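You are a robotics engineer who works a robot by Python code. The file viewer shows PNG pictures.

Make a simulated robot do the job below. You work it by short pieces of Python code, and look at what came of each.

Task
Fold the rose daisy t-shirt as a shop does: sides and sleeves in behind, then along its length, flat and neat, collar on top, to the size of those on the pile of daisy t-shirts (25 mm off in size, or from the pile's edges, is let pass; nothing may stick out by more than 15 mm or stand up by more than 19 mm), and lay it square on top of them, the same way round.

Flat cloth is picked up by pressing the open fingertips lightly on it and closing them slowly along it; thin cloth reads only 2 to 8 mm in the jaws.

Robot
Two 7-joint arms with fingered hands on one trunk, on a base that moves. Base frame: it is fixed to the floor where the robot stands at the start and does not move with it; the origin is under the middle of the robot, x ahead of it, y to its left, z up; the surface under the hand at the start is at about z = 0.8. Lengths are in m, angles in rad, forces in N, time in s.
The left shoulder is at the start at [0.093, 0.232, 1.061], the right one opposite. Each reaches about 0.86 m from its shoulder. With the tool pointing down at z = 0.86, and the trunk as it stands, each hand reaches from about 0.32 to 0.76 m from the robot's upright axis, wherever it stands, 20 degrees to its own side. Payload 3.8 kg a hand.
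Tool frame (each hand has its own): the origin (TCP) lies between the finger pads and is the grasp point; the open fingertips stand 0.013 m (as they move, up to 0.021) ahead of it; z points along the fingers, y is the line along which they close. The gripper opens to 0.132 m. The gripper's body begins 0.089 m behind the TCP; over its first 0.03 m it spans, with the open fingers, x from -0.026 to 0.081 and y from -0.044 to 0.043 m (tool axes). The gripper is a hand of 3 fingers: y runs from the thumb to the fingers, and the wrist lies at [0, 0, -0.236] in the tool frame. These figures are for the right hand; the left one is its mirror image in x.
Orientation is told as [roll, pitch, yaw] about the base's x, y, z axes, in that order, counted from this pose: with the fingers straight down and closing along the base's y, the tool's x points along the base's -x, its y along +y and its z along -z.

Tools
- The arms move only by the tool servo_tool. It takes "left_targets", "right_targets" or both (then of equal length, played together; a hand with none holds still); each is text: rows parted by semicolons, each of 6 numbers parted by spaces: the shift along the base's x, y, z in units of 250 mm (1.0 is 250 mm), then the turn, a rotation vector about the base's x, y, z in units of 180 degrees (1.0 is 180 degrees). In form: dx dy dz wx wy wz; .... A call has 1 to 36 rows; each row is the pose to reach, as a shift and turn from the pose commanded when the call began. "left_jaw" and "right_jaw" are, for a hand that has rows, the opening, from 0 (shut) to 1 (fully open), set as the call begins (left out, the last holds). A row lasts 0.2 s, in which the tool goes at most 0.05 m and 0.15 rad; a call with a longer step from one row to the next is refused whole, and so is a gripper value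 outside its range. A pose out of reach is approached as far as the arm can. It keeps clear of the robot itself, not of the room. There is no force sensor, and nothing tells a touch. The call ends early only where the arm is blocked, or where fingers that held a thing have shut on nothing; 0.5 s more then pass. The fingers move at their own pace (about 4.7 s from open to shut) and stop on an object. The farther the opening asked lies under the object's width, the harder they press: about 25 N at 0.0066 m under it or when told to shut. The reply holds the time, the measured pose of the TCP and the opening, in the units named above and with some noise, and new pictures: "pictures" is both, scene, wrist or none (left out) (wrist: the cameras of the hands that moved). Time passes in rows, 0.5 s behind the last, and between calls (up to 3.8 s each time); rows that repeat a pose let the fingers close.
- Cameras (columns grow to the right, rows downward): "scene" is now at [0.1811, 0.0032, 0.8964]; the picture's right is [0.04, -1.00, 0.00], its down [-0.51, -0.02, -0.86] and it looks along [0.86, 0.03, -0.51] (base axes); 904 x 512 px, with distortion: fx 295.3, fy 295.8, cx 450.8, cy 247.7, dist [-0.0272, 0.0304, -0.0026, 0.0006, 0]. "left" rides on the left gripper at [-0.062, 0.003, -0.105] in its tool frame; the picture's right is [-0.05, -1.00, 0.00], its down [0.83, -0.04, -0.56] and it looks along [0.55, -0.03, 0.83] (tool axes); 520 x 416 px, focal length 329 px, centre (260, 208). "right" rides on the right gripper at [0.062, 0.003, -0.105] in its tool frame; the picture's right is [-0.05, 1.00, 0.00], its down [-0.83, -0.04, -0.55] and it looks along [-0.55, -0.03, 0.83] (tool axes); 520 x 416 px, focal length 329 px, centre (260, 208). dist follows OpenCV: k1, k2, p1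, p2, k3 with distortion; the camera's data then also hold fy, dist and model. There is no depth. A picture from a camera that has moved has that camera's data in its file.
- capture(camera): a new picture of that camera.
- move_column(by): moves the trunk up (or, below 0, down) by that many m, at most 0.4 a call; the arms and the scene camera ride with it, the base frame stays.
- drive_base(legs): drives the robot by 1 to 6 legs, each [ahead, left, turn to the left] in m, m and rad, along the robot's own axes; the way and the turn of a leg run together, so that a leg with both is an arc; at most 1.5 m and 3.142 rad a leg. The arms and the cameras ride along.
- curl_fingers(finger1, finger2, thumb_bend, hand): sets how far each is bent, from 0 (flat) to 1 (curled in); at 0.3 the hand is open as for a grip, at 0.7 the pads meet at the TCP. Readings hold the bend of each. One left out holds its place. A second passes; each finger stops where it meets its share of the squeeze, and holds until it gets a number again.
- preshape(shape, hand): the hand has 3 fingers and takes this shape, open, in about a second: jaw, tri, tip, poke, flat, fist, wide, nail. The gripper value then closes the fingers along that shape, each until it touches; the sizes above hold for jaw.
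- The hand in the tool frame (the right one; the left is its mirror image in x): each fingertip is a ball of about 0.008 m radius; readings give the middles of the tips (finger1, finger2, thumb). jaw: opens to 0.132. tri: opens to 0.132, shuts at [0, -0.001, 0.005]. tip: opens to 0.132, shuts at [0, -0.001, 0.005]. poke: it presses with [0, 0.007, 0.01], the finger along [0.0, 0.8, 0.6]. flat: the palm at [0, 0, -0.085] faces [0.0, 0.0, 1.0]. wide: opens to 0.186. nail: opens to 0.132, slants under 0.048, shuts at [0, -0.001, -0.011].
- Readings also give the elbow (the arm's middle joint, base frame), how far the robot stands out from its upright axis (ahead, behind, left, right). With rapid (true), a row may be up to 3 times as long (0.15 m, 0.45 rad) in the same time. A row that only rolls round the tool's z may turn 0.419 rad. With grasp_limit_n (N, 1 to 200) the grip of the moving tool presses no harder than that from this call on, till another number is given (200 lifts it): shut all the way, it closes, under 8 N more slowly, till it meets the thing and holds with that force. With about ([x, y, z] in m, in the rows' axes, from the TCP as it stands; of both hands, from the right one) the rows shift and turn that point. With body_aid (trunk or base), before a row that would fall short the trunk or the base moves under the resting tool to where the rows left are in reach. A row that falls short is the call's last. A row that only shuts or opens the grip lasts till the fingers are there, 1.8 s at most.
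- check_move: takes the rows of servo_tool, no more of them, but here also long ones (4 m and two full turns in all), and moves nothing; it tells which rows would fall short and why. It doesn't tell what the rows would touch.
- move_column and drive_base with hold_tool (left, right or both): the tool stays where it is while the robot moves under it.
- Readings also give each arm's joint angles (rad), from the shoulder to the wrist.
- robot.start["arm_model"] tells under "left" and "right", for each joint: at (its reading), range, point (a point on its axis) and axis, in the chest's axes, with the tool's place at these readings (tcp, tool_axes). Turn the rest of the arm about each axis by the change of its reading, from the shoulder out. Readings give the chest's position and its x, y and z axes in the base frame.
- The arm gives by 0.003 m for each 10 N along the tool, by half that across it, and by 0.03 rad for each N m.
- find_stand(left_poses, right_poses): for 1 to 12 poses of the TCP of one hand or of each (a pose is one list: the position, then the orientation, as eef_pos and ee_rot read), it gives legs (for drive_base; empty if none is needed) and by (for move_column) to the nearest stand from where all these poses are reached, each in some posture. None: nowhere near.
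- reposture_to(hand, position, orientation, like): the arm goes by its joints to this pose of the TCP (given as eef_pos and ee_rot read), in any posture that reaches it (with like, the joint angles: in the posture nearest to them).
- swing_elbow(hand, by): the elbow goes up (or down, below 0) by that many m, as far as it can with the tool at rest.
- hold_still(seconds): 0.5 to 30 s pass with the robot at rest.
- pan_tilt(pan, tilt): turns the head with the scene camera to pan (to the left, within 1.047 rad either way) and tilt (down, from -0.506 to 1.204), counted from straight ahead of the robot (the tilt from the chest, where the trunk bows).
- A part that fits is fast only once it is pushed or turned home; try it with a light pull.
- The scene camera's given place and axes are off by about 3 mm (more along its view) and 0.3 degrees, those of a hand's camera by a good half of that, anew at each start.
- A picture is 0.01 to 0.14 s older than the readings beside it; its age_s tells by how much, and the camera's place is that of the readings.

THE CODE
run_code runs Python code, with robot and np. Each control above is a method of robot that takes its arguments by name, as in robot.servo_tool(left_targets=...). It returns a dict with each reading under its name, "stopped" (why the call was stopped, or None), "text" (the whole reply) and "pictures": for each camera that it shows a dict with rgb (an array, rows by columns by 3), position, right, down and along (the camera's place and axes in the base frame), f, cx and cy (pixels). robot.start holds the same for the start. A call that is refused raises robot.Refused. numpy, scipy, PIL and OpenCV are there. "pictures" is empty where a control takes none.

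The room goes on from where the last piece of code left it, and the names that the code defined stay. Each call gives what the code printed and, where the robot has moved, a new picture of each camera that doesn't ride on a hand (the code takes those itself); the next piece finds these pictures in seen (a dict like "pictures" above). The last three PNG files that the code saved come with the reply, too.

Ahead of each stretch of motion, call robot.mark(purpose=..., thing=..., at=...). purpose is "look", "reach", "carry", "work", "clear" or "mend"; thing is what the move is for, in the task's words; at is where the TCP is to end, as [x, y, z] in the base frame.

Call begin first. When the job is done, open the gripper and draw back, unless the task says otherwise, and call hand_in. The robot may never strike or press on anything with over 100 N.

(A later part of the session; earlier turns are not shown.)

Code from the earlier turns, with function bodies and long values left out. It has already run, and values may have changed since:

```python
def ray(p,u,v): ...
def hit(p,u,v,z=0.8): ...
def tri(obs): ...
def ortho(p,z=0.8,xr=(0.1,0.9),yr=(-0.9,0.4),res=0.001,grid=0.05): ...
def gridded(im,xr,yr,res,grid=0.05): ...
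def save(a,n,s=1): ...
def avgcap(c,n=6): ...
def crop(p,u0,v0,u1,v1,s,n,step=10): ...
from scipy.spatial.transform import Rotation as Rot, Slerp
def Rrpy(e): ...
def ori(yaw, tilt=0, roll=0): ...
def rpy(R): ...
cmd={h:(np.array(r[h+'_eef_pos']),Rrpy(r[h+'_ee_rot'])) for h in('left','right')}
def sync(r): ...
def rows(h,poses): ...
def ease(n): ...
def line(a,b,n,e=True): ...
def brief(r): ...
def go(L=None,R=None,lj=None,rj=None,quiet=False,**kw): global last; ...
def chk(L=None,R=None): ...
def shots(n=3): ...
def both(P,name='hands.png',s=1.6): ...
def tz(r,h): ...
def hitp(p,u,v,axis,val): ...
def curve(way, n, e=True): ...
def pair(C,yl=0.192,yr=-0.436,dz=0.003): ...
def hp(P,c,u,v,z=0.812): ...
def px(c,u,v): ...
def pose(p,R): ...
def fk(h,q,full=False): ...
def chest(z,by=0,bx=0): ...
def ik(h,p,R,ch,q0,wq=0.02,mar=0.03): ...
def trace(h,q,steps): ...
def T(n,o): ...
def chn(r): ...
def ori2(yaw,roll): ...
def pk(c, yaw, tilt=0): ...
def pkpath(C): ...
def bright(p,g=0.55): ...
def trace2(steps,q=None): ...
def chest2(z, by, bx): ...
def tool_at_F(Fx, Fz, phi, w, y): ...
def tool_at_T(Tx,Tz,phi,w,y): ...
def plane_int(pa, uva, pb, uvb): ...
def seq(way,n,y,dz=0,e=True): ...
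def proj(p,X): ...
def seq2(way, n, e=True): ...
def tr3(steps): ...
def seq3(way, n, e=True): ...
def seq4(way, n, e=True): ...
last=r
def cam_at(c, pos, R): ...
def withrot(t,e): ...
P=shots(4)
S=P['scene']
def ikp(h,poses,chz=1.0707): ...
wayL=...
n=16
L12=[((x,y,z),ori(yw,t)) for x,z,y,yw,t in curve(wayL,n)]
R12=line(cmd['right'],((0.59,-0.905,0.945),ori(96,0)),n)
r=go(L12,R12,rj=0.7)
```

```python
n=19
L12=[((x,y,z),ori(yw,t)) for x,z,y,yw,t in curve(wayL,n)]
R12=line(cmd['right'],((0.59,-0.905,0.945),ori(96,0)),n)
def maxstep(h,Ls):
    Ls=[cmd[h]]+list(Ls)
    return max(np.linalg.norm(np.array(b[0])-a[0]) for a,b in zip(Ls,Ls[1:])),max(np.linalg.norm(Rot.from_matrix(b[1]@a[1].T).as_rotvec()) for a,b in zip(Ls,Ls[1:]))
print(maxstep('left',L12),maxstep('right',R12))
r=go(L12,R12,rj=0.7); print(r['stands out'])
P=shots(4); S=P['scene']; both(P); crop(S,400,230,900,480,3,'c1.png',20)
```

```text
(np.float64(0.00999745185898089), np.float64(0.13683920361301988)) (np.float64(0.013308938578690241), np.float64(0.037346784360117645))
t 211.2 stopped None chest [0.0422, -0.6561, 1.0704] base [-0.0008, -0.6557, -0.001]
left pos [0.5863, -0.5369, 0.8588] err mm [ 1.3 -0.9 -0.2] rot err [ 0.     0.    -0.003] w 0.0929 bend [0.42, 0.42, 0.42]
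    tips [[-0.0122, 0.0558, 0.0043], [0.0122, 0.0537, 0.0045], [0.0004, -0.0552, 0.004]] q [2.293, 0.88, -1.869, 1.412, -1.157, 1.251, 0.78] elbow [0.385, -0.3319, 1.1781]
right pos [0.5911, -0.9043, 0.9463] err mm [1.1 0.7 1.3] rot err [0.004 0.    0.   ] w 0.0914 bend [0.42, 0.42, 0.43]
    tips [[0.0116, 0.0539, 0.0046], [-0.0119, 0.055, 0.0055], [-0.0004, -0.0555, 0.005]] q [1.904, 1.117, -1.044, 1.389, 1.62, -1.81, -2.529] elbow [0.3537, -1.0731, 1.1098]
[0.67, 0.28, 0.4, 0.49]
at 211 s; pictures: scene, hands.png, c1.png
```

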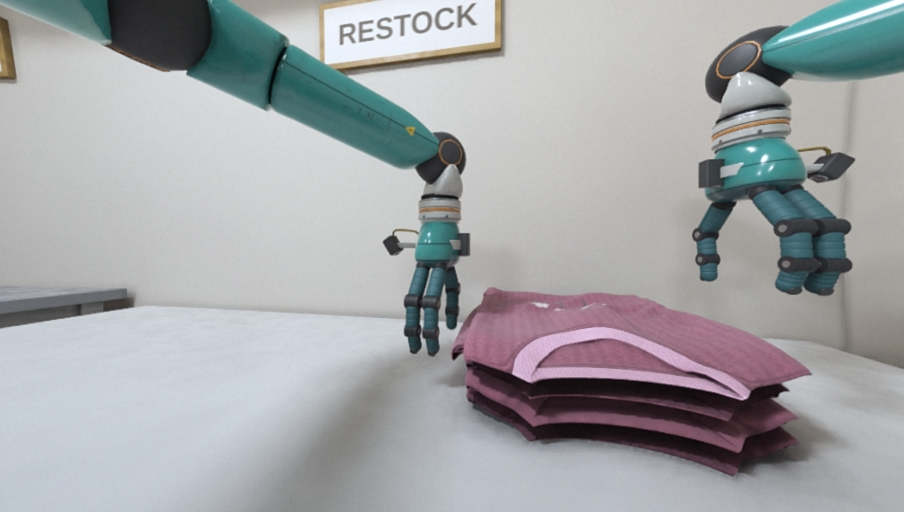

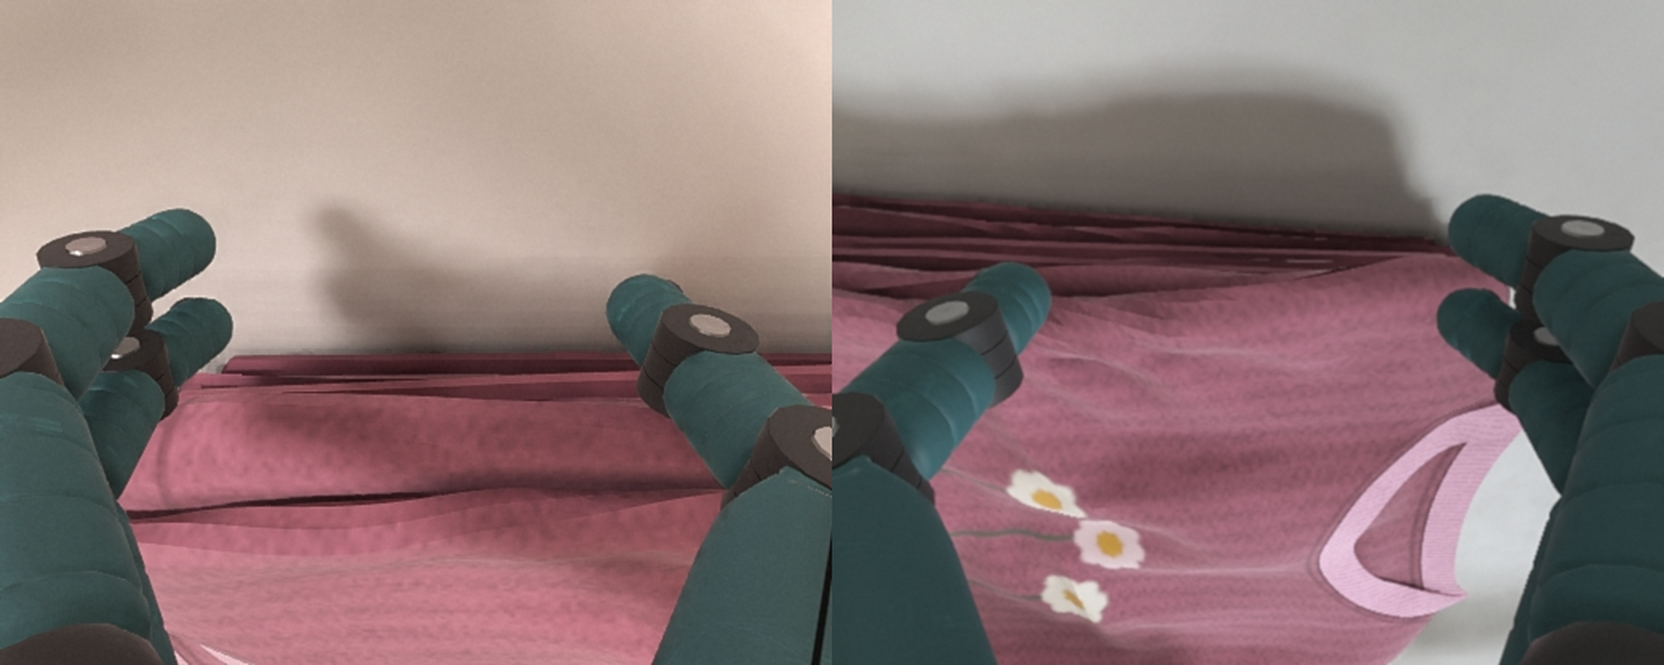

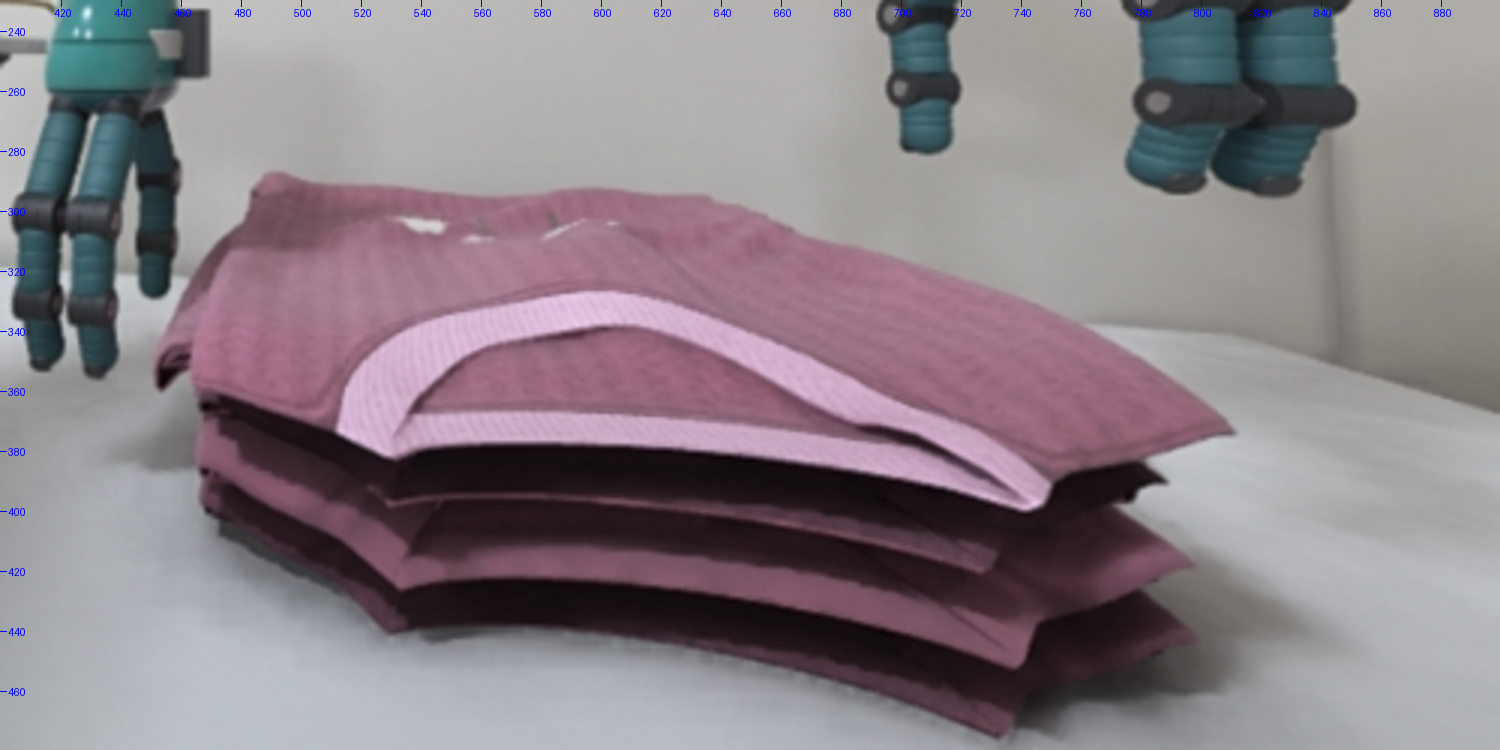

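```python
P=shots(6); S=P['scene']
im=P['right']['rgb'][110:210,0:440].astype(float); im=np.clip((im/255)**0.6*255*1.1,0,255)
q=dict(P['right']); q['rgb']=np.clip((P['right']['rgb']/255.)**0.6*280,0,255).astype(np.uint8)
crop(q,0,110,440,215,4,'c1.png',20)
for u,v in [(1430,254),(1330,270),(1250,279),(1100,298),(860,290)]: print('A right',[hp(P,'right',u,v,z).round(3) for z in(0.87,0.88)])
for u,v in [(200,392),(300,394),(400,397),(500,402),(620,402),(800,410)]: print('B left low',hitp(P['left'],*px('left',u,v),1,-0.569).round(3))
for u,v in [(200,510),(300,500),(450,491),(600,491),(700,491)]: print('A left low',hitp(P['left'],*px('left',u,v),1,-0.587).round(3))
```

```text
A right [array([ 0.521, -0.884,  0.87 ]), array([ 0.525, -0.889,  0.88 ])]
A right [array([ 0.557, -0.875,  0.87 ]), array([ 0.559, -0.88 ,  0.88 ])]
A right [array([ 0.587, -0.87 ,  0.87 ]), array([ 0.588, -0.875,  0.88 ])]
A right [array([ 0.646, -0.858,  0.87 ]), array([ 0.643, -0.864,  0.88 ])]
A right [array([ 0.739, -0.857,  0.87 ]), array([ 0.731, -0.863,  0.88 ])]
B left low [ 0.522 -0.569  0.848]
B left low [ 0.552 -0.569  0.851]
B left low [ 0.58  -0.569  0.854]
B left low [ 0.606 -0.569  0.857]
B left low [ 0.637 -0.569  0.859]
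B left low [ 0.68  -0.569  0.865]
A left low [ 0.526 -0.587  0.874]
A left low [ 0.552 -0.587  0.872]
A left low [ 0.592 -0.587  0.871]
A left low [ 0.63  -0.587  0.873]
A left low [ 0.655 -0.587  0.874]
at 211 s; pictures: c1.png
```

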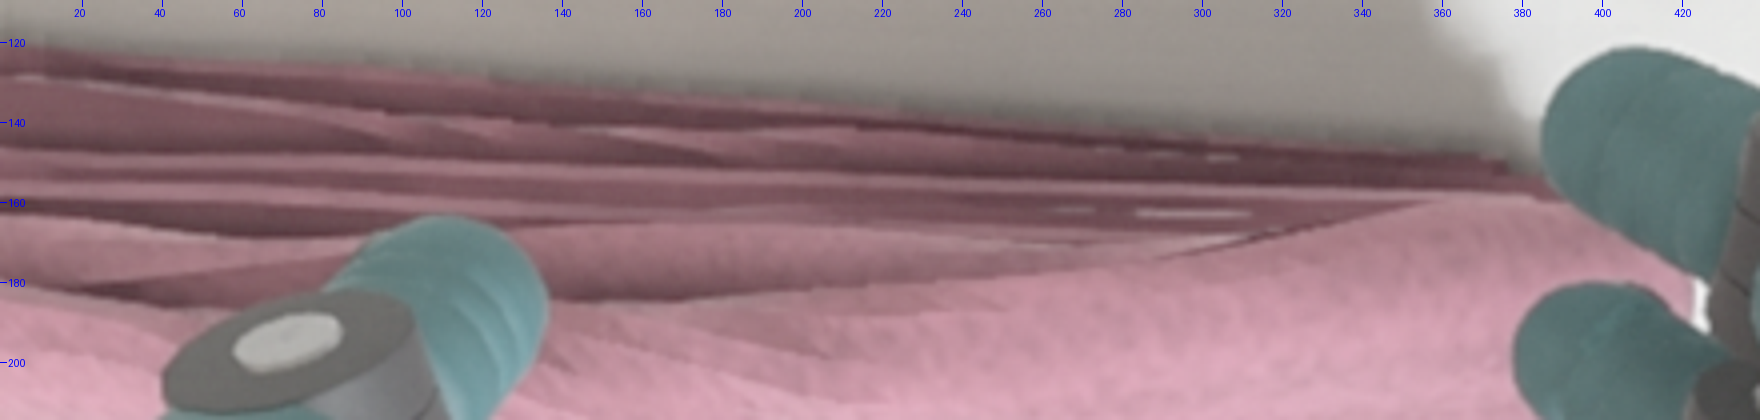

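```python
Rr=P['right']
for nm,pts,z in [('pile1',[(20,124),(200,138),(360,149)],0.813),('pile2',[(20,147),(200,152),(380,157.5)],0.833),('pile3',[(20,156),(200,161),(310,168)],0.851),('B',[(20,165),(170,166),(280,171)],0.862),('A',[(20,182),(170,184),(290,174),(360,160),(385,160),(422,180)],0.875)]:
    print(nm,[hit(Rr,u,v,z).round(3)[:2] for u,v in pts])
T('sh R',[(Rr,410,166),(S,810.5,374)])
for nm,a,b in [('collar L',(1467,594),(531,383))]:
    T(nm,[(Rr,*px('right',*a)),(S,*b)])
for z in (0.87,0.875,0.88): print(hit(S,810.5,374,z).round(3))
```

```text
pile1 [array([ 0.766, -0.872]), array([ 0.634, -0.868]), array([ 0.51 , -0.866])]
pile2 [array([ 0.758, -0.863]), array([ 0.631, -0.866]), array([ 0.501, -0.868])]
pile3 [array([ 0.746, -0.865]), array([ 0.628, -0.867]), array([ 0.554, -0.866])]
B [array([ 0.74 , -0.864]), array([ 0.645, -0.868]), array([ 0.575, -0.869])]
A [array([ 0.734, -0.859]), array([ 0.643, -0.863]), array([ 0.57 , -0.874]), array([ 0.53 , -0.885]), array([ 0.516, -0.886]), array([ 0.49 , -0.874])]
sh R [ 0.4934 -0.8812  0.866 ] [0.0032, 0.0032]
collar L [ 0.436  -0.6538  0.8631] [0.0044, 0.0044]
[ 0.479 -0.874  0.87 ]
[ 0.465 -0.863  0.875]
[ 0.45  -0.851  0.88 ]
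at 211 s; pictures: none, as the robot has not moved
```

```python
OL=ori(84,0); OR=ori(96,0)
L13=line(cmd['left'],((0.583,-0.546,0.854),OL),7); L13+=line(L13[-1],((0.583,-0.5755,0.861),OL),10)
R13=line(cmd['right'],((0.583,-0.909,0.866),OR),7); R13+=line(R13[-1],((0.583,-0.888,0.866),OR),10)
print(maxstep('left',L13),maxstep('right',R13)); chk(L13,R13)
robot.mark(purpose="work",thing="rose daisy t-shirt",at=[0.583,-0.5755,0.861])
r=go(L13,R13); print(r['stands out'])
P=shots(4); S=P['scene']; both(P); crop(S,400,230,900,480,3,'c1.png',20)
```

```text
(np.float64(0.003759572848077444), np.float64(0.0)) (np.float64(0.014122536250281011), np.float64(1.0343061961939549e-17))
every row is in reach
left fingertips at the last pose, as now bent (base frame): [[0.53, -0.558, 0.856], [0.529, -0.582, 0.856], [0.638, -0.582, 0.856]]
right fingertips at the last pose, as now bent (base frame): [[0.532, -0.905, 0.862], [0.529, -0.881, 0.862], [0.639, -0.881, 0.862]]
t 214.8 stopped None chest [0.0422, -0.6561, 1.0703] base [-0.0008, -0.6557, -0.001]
left pos [0.5841, -0.5752, 0.8605] err mm [ 1.1  0.3 -0.5] rot err [ 0.002 -0.    -0.002] w 0.0926 bend [0.42, 0.42, 0.42]
    tips [[-0.0122, 0.0558, 0.0043], [0.0122, 0.0537, 0.0045], [0.0004, -0.0552, 0.004]] q [2.299, 0.791, -1.848, 1.367, -1.147, 1.264, 0.831] elbow [0.3921, -0.36, 1.1758]
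right pos [0.5845, -0.8868, 0.8667] err mm [1.5 1.2 0.7] rot err [0.004 0.002 0.   ] w 0.0914 bend [0.42, 0.42, 0.43]
    tips [[0.0116, 0.0539, 0.0046], [-0.0119, 0.055, 0.0055], [-0.0004, -0.0555, 0.005]] q [1.759, 1.086, -1.054, 1.48, 1.546, -1.682, -2.463] elbow [0.355, -1.0751, 1.0701]
[0.66, 0.28, 0.37, 0.49]
at 215 s; pictures: scene, hands.png, c1.png
```

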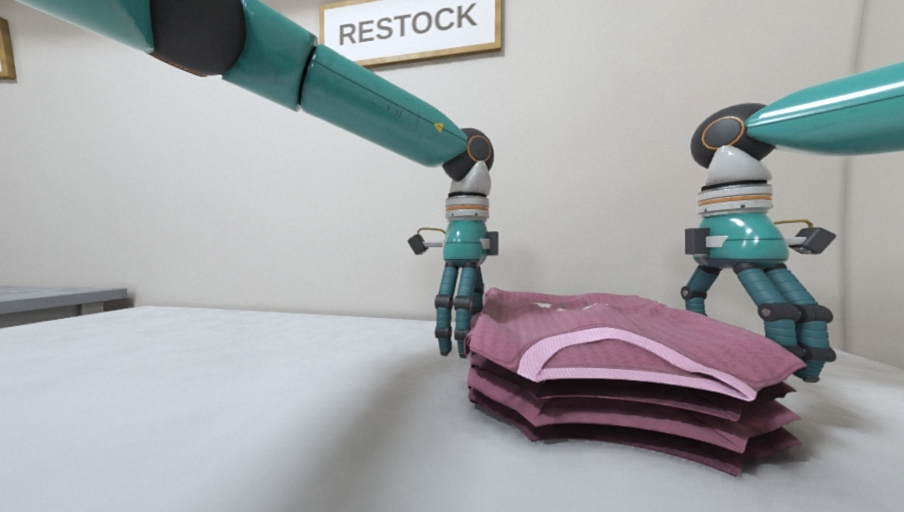

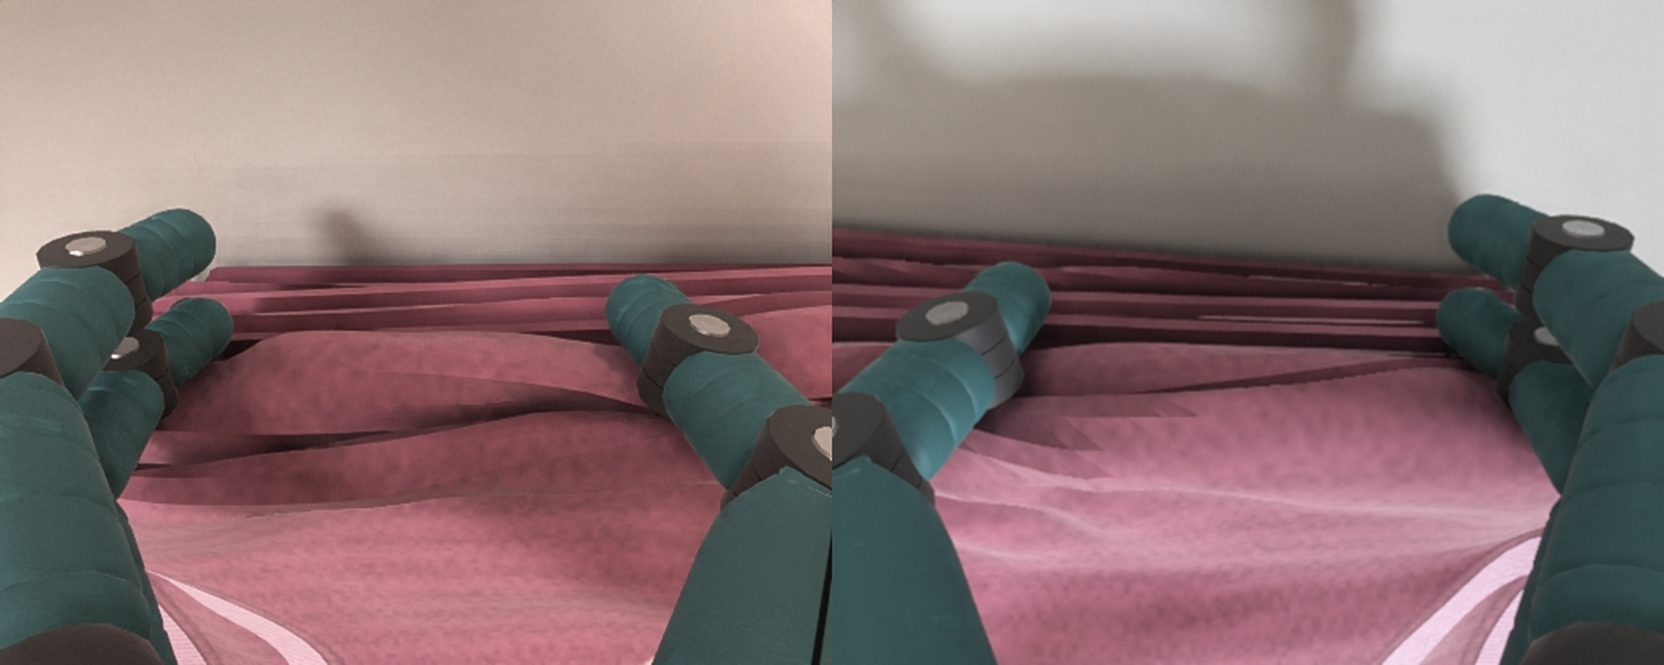

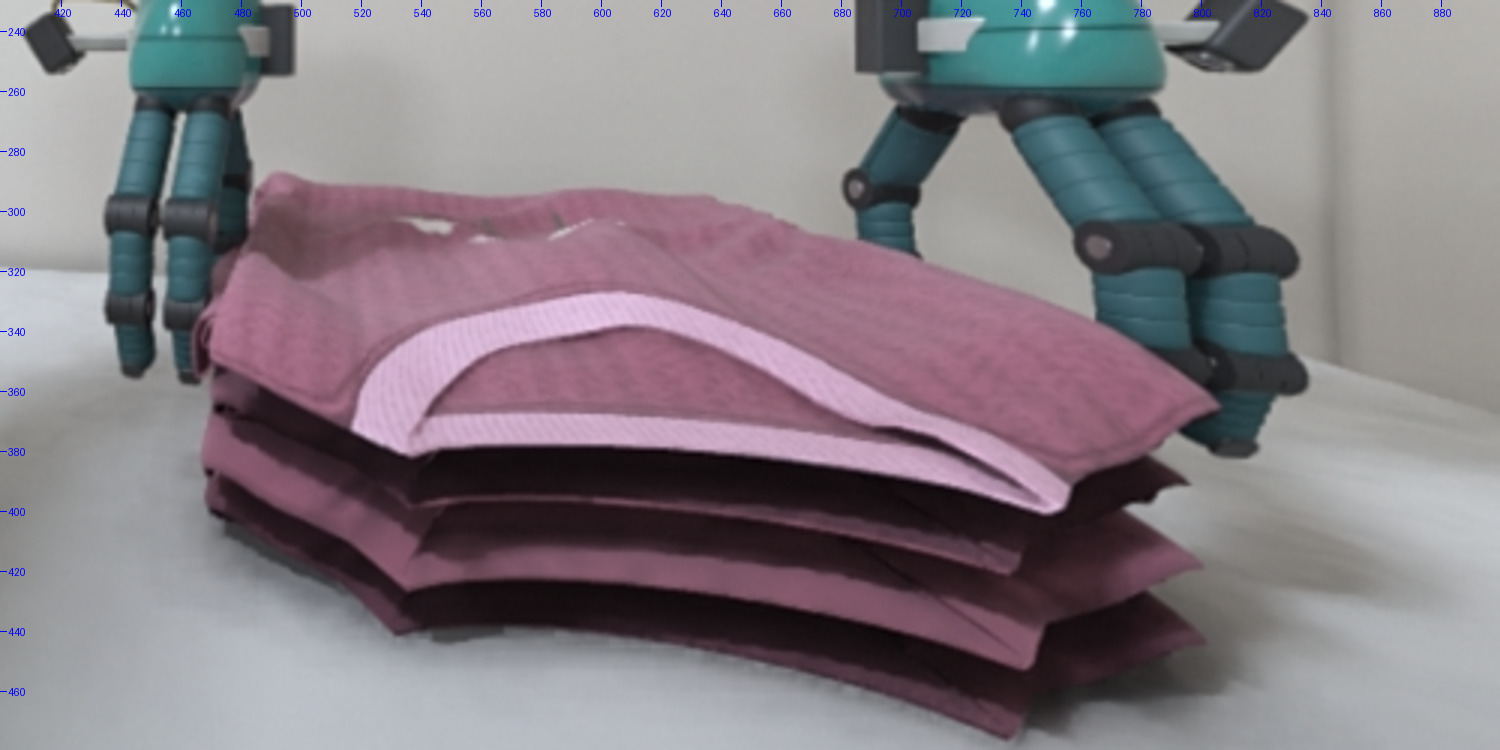

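```python
L14=line(cmd['left'],((0.583,-0.545,0.866),OL),5)
R14=line(cmd['right'],((0.583,-0.912,0.872),OR),5)
robot.mark(purpose="work",thing="rose daisy t-shirt",at=[0.583,-0.545,0.866])
r=go(L14,R14)
P=shots(4); S=P['scene']; both(P); crop(S,400,230,900,480,3,'c1.png',20)
```

```text
t 216.4 stopped None chest [0.0422, -0.6563, 1.0703] base [-0.0008, -0.6558, -0.001]
left pos [0.5838, -0.5452, 0.8658] err mm [ 0.8 -0.2 -0.2] rot err [ 0.     0.    -0.003] w 0.0924 bend [0.42, 0.42, 0.42]
    tips [[-0.0122, 0.0558, 0.0043], [0.0122, 0.0537, 0.0045], [0.0004, -0.0552, 0.004]] q [2.3, 0.869, -1.85, 1.412, -1.157, 1.269, 0.798] elbow [0.3849, -0.336, 1.1791]
right pos [0.584, -0.9114, 0.8725] err mm [1.  0.6 0.5] rot err [0.004 0.002 0.   ] w 0.0914 bend [0.42, 0.42, 0.43]
    tips [[0.0116, 0.0539, 0.0046], [-0.0119, 0.055, 0.0055], [-0.0004, -0.0555, 0.005]] q [1.747, 1.134, -1.038, 1.478, 1.557, -1.689, -2.512] elbow [0.3449, -1.088, 1.074]
at 216 s; pictures: scene, hands.png, c1.png
```

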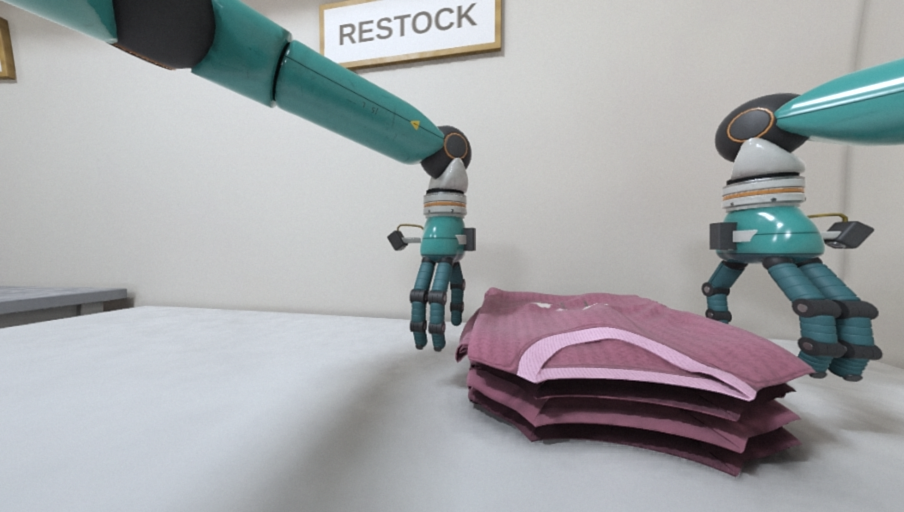

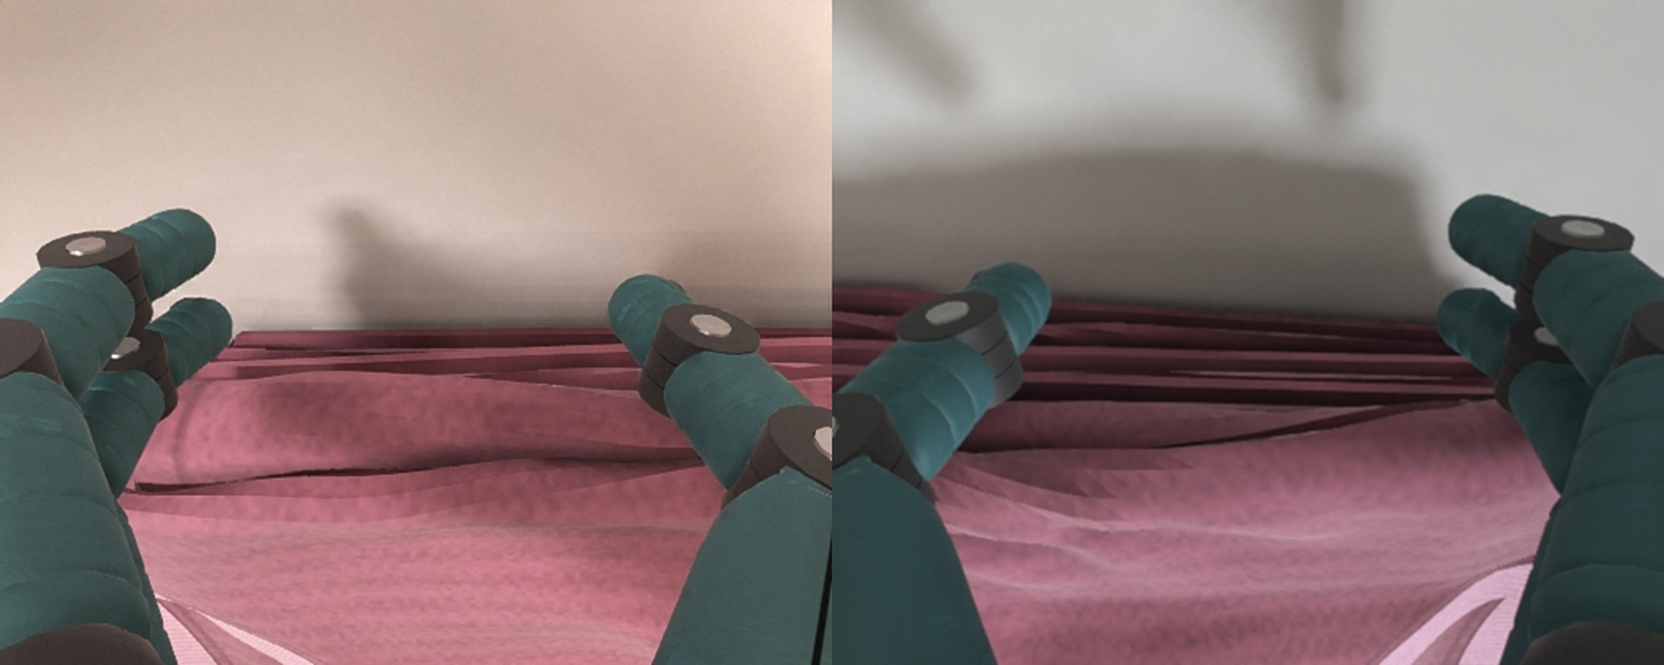

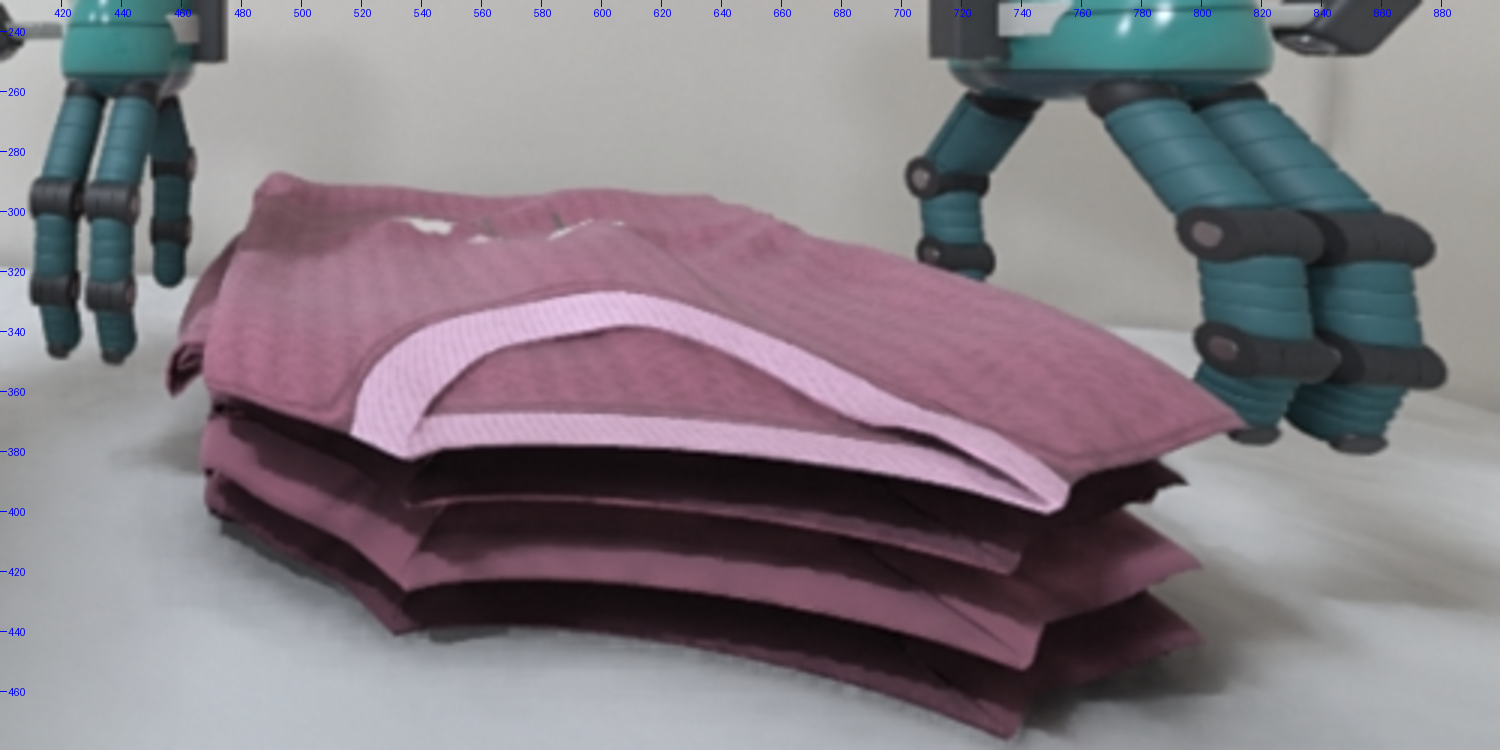

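```python
P=shots(6); S=P['scene']
q=dict(P['left']); q['rgb']=np.clip((P['left']['rgb']/255.)**0.8*260,0,255).astype(np.uint8)
crop(q,70,190,520,350,4,'c1.png',20)
print([hit(S,u,v,z).round(3) for u,v,z in[(455.5,352,0.858),(467.5,357,0.863)]])
```

```text
[array([ 0.5  , -0.581,  0.858]), array([ 0.474, -0.598,  0.863])]
at 216 s; pictures: c1.png
```

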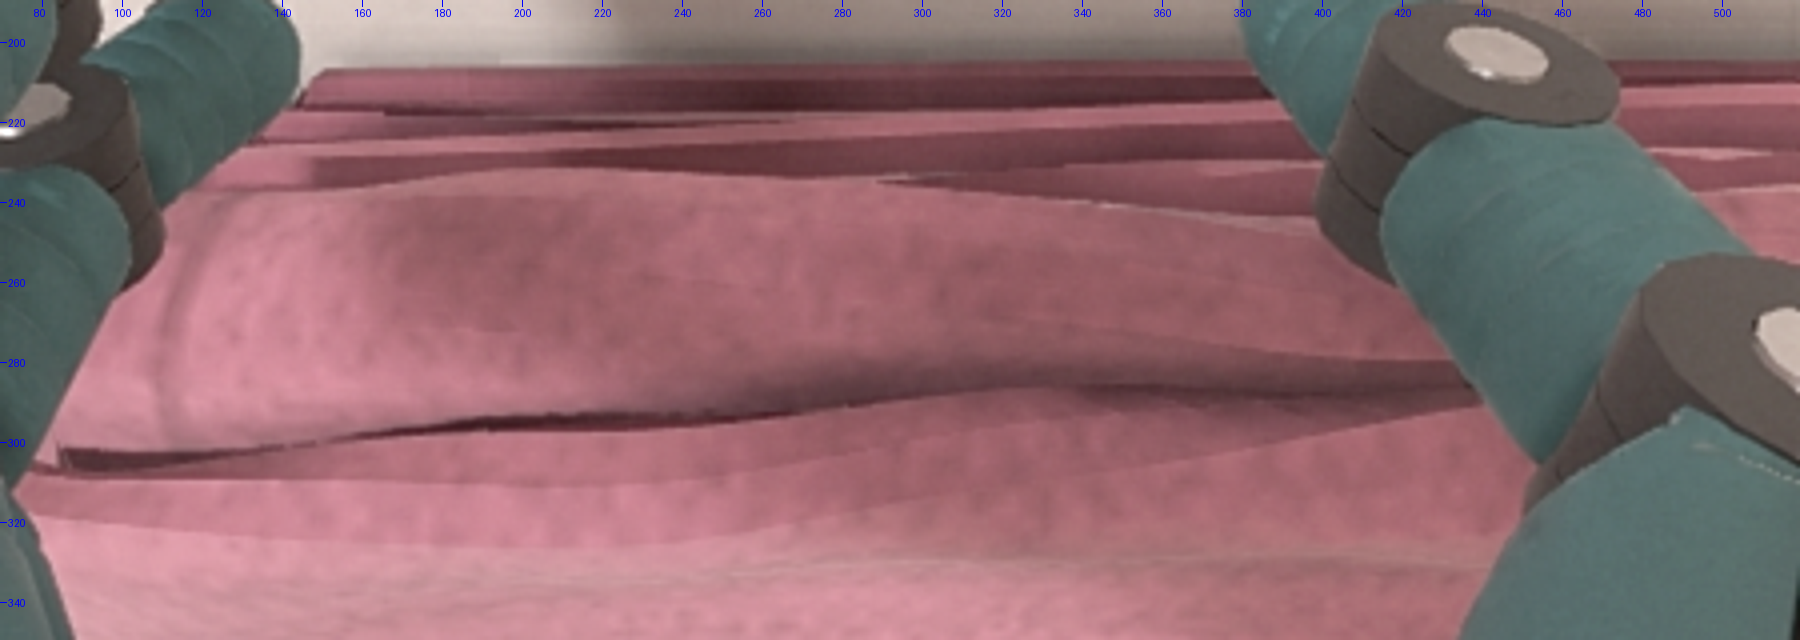

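```python
OL2=ori(84,-1,8)
def ycurve(way,n,e=True):  # rows: y,z,...
    return curve(way,n,e)
C=ycurve([(-0.545,0.866,0),(-0.553,0.881,0.5),(-0.566,0.8845,1),(-0.58,0.882,1),(-0.594,0.881,1),(-0.598,0.8755,1)],13)
L15=[((0.583,y,z),ori(84,-f,8*f)) for y,z,f in C]
R15=line(cmd['right'],((0.583,-0.8895,0.855),OR),6); R15+=[R15[-1]]*(len(L15)-6)
print(maxstep('left',L15)); chk(L15,R15)
robot.mark(purpose="work",thing="rose daisy t-shirt",at=[0.583,-0.625,0.8755])
r=go(L15,R15)
P=shots(4); S=P['scene']; both(P); crop(S,400,230,900,480,3,'c1.png',20)
```

```text
(np.float64(0.006654253648794524), np.float64(0.03851548866994413))
every row is in reach
left fingertips at the last pose, as now bent (base frame): [[0.53, -0.581, 0.874], [0.529, -0.604, 0.87], [0.638, -0.604, 0.869]]
right fingertips at the last pose, as now bent (base frame): [[0.532, -0.906, 0.851], [0.529, -0.883, 0.851], [0.639, -0.883, 0.851]]
t 219.4 stopped None chest [0.0415, -0.6562, 1.0698] base [-0.0008, -0.6557, -0.001]
left pos [0.5843, -0.5971, 0.8783] err mm [1.3 0.9 2.8] rot err [ 0.003 -0.004  0.007] w 0.0924 bend [0.42, 0.42, 0.42]
    tips [[-0.0122, 0.0558, 0.0043], [0.0122, 0.0537, 0.0045], [0.0004, -0.0552, 0.004]] q [2.36, 0.634, -1.885, 1.225, -1.122, 1.4, 0.857] elbow [0.3961, -0.4129, 1.184]
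right pos [0.584, -0.8885, 0.8558] err mm [1.  1.  0.8] rot err [0.004 0.002 0.   ] w 0.0931 bend [0.42, 0.42, 0.42]
    tips [[0.0116, 0.0539, 0.0046], [-0.012, 0.0533, 0.0061], [-0.0004, -0.0555, 0.005]] q [1.752, 1.091, -1.079, 1.482, 1.546, -1.655, -2.466] elbow [0.353, -1.0769, 1.0679]
at 219 s; pictures: scene, hands.png, c1.png
```

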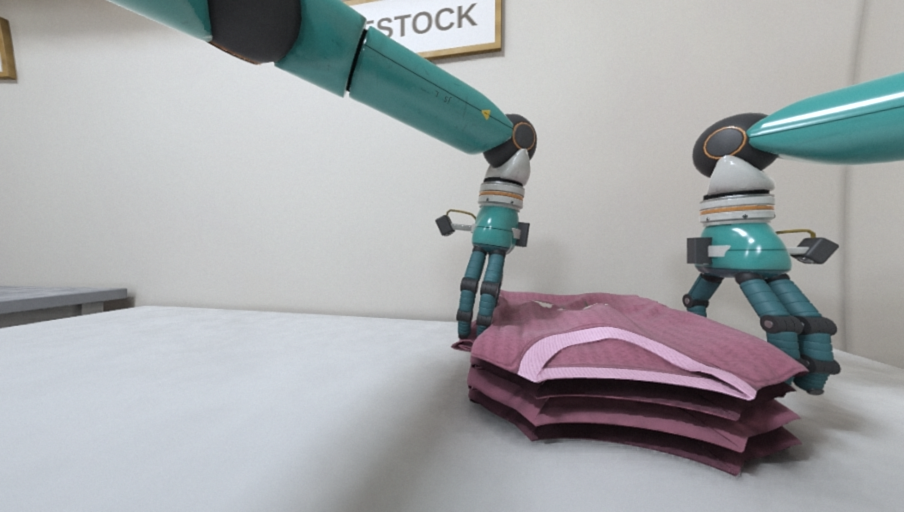

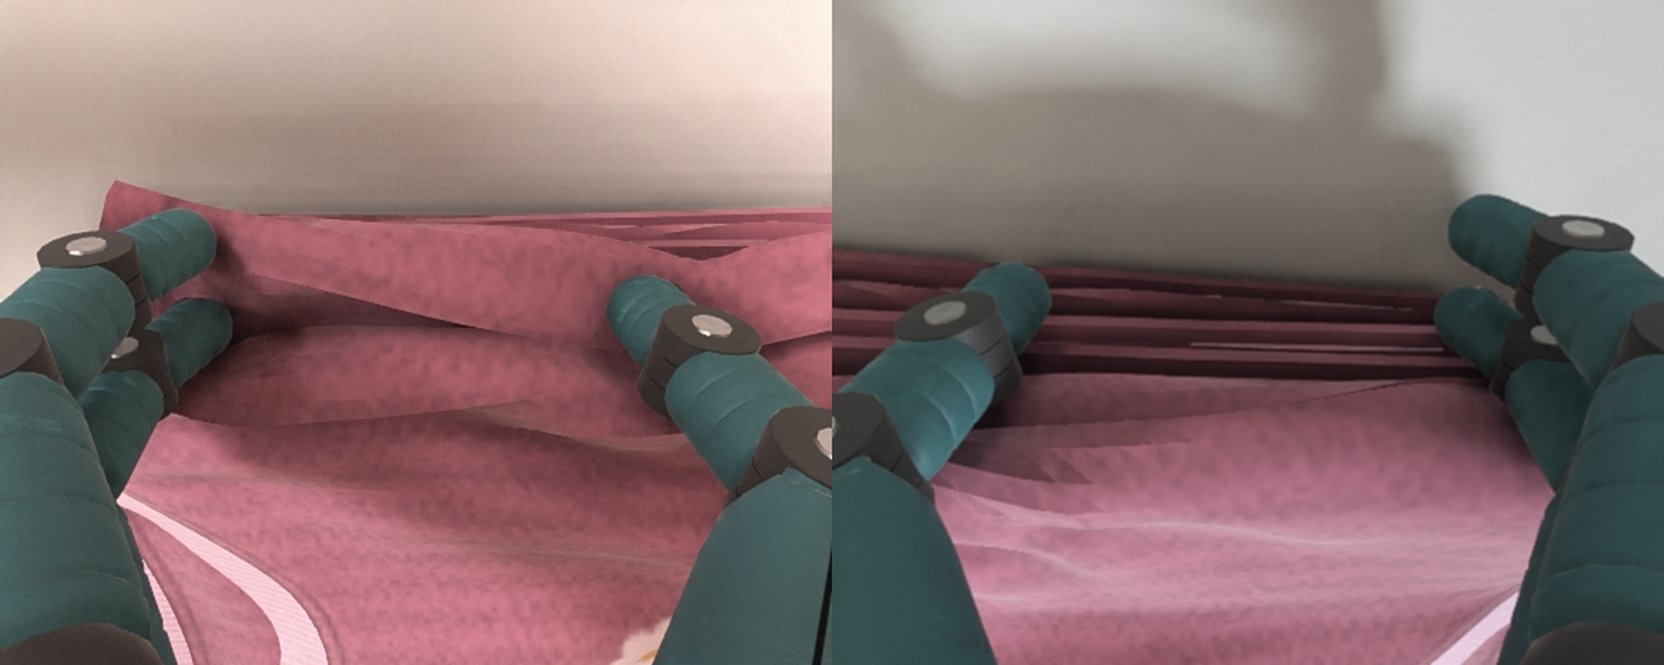

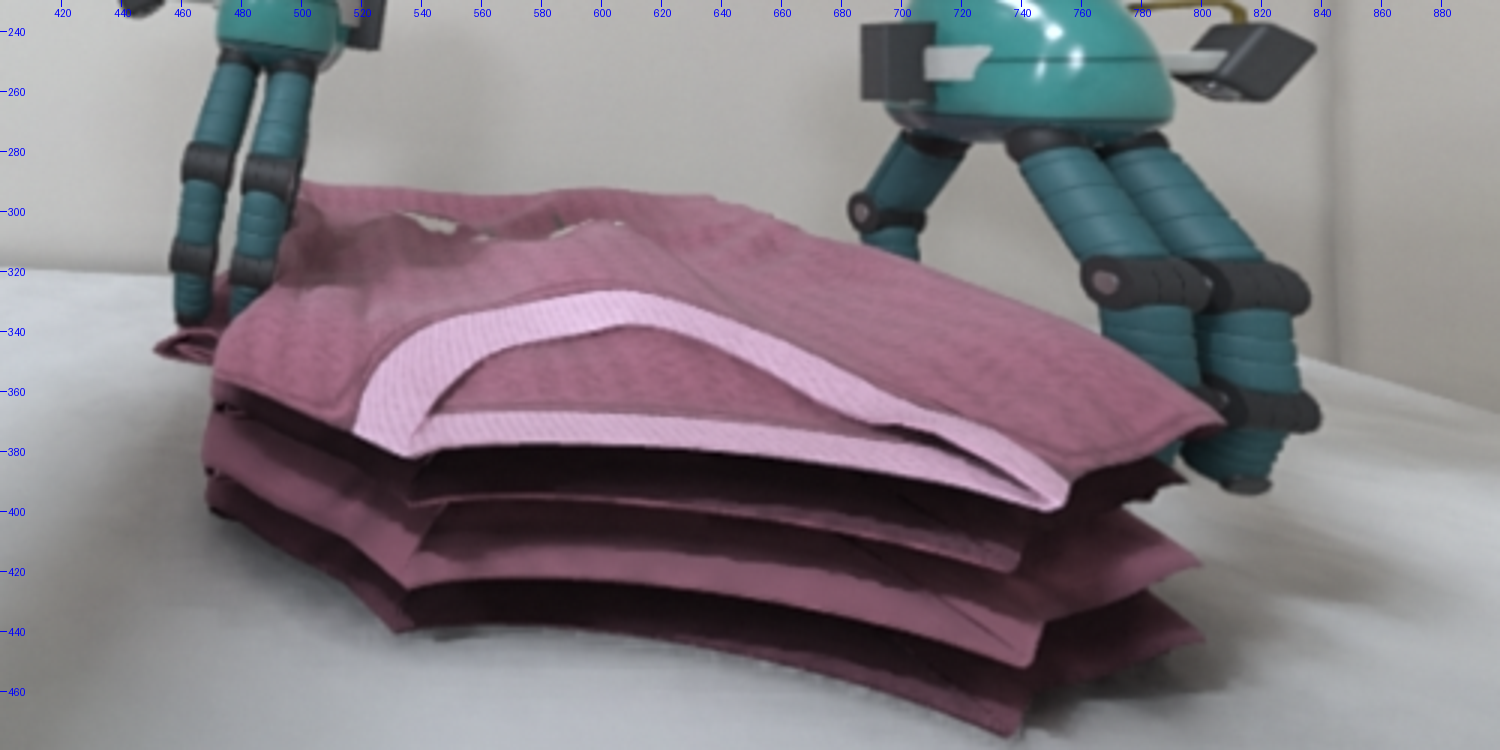

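```python
C=curve([(-0.598,0.8755),(-0.601,0.8768),(-0.612,0.877),(-0.625,0.877)],9)
L16=[((0.583,y,z),OL2) for y,z in C]
r=go(L16)
P=shots(4); S=P['scene']; both(P); crop(S,400,230,900,480,3,'c1.png',20)
```

```text
t 221.7 stopped None chest [0.0416, -0.6563, 1.0698] base [-0.0008, -0.6557, -0.001]
left pos [0.5844, -0.6248, 0.8792] err mm [1.4 0.2 2.2] rot err [ 0.003 -0.004  0.007] w 0.0914 bend [0.42, 0.42, 0.42]
    tips [[-0.0122, 0.0558, 0.0043], [0.0122, 0.0537, 0.0045], [0.0004, -0.0552, 0.004]] q [2.356, 0.557, -1.868, 1.15, -1.11, 1.422, 0.866] elbow [0.398, -0.4371, 1.179]
right pos [0.5837, -0.8885, 0.8561] err mm [0.7 1.  1.1] rot err [0.004 0.002 0.   ] w 0.0924 bend [0.42, 0.42, 0.42]
    tips [[0.0116, 0.0539, 0.0046], [-0.0128, 0.0541, 0.005], [0.0008, -0.0559, 0.0052]] q [1.752, 1.093, -1.077, 1.484, 1.546, -1.655, -2.464] elbow [0.353, -1.0769, 1.0679]
at 222 s; pictures: scene, hands.png, c1.png
```

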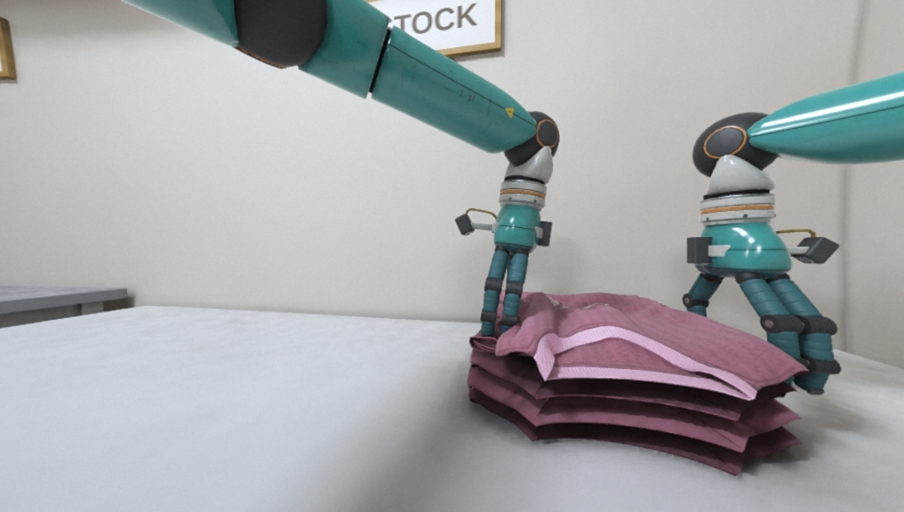

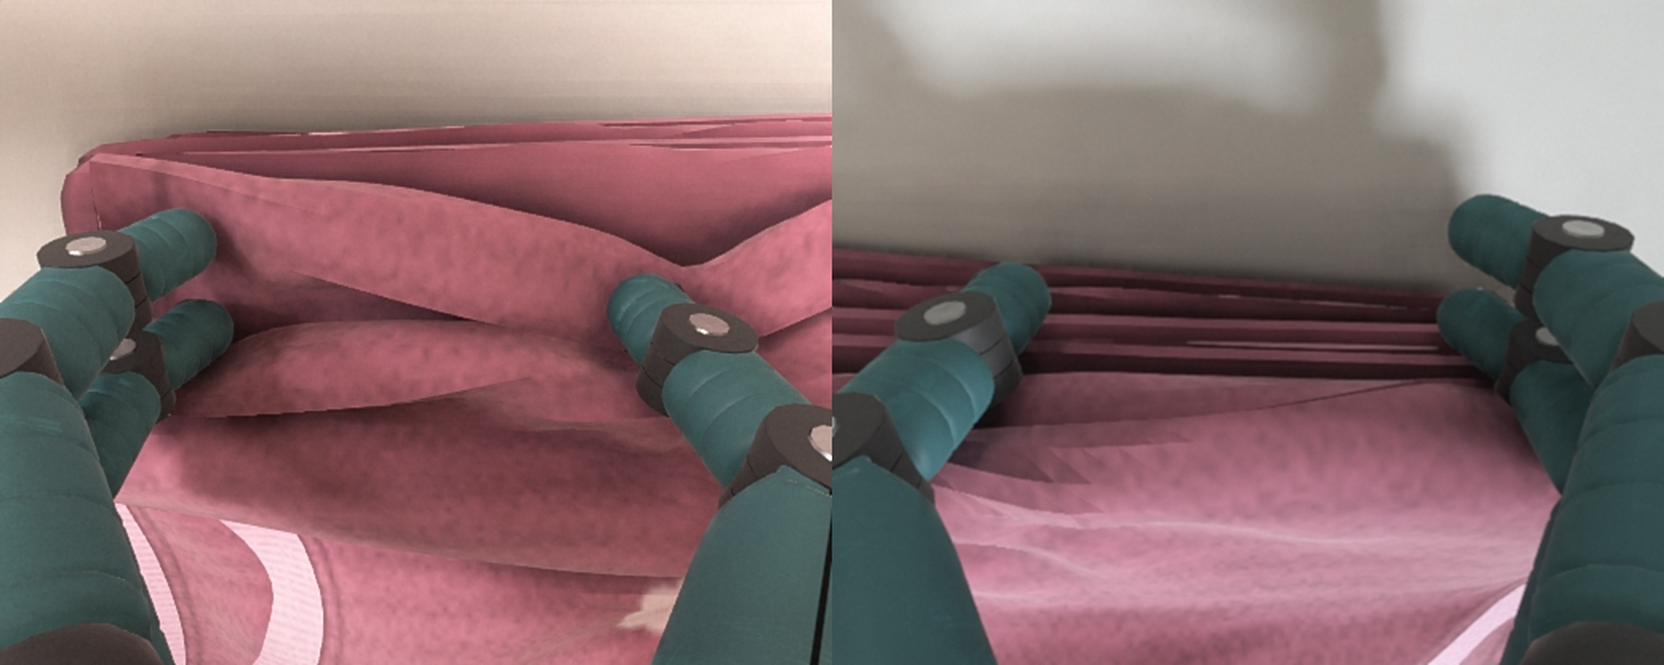

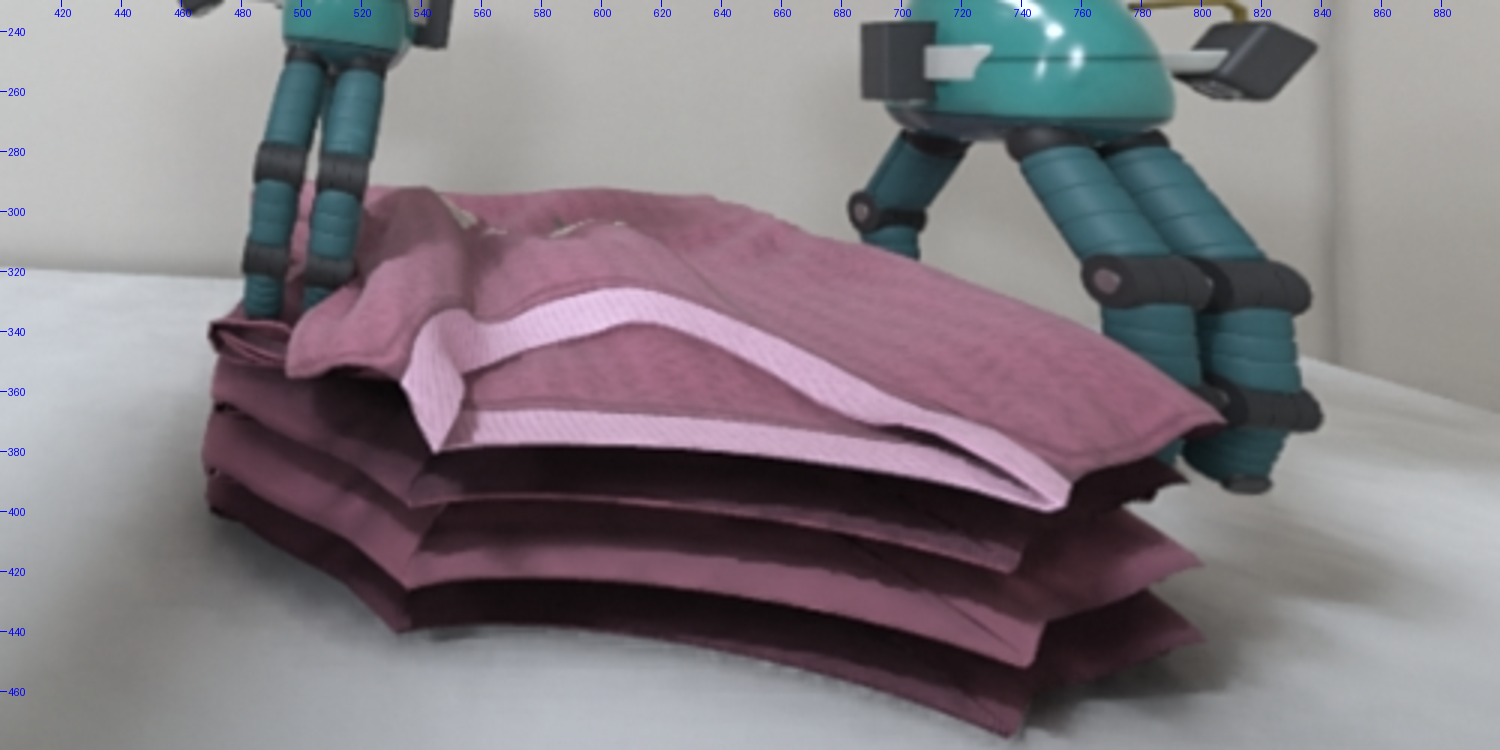

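```python
L17=[((0.583,-0.625,z),OL2) for z in (0.8785,0.8797,0.8806,0.8813,0.882)]
r=go(L17)
P=shots(4); S=P['scene']; both(P); crop(S,420,270,660,420,7,'c1.png',20)
```

```text
t 223.3 stopped None chest [0.042, -0.6565, 1.0697] base [-0.0008, -0.6558, -0.002]
left pos [0.5841, -0.6254, 0.8817] err mm [ 1.1 -0.4 -0.3] rot err [0.001 0.003 0.003] w 0.0917 bend [0.42, 0.42, 0.42]
    tips [[-0.0122, 0.0558, 0.0043], [0.0122, 0.0537, 0.0045], [0.0004, -0.0552, 0.004]] q [2.36, 0.557, -1.864, 1.143, -1.103, 1.431, 0.857] elbow [0.398, -0.438, 1.1789]
right pos [0.584, -0.8887, 0.856] err mm [1.  0.8 1. ] rot err [0.004 0.002 0.   ] w 0.0922 bend [0.42, 0.42, 0.42]
    tips [[0.0116, 0.0539, 0.0046], [-0.0128, 0.0541, 0.005], [0.0002, -0.0556, 0.0045]] q [1.752, 1.093, -1.077, 1.484, 1.546, -1.655, -2.464] elbow [0.353, -1.0779, 1.0681]
at 224 s; pictures: scene, hands.png, c1.png
```

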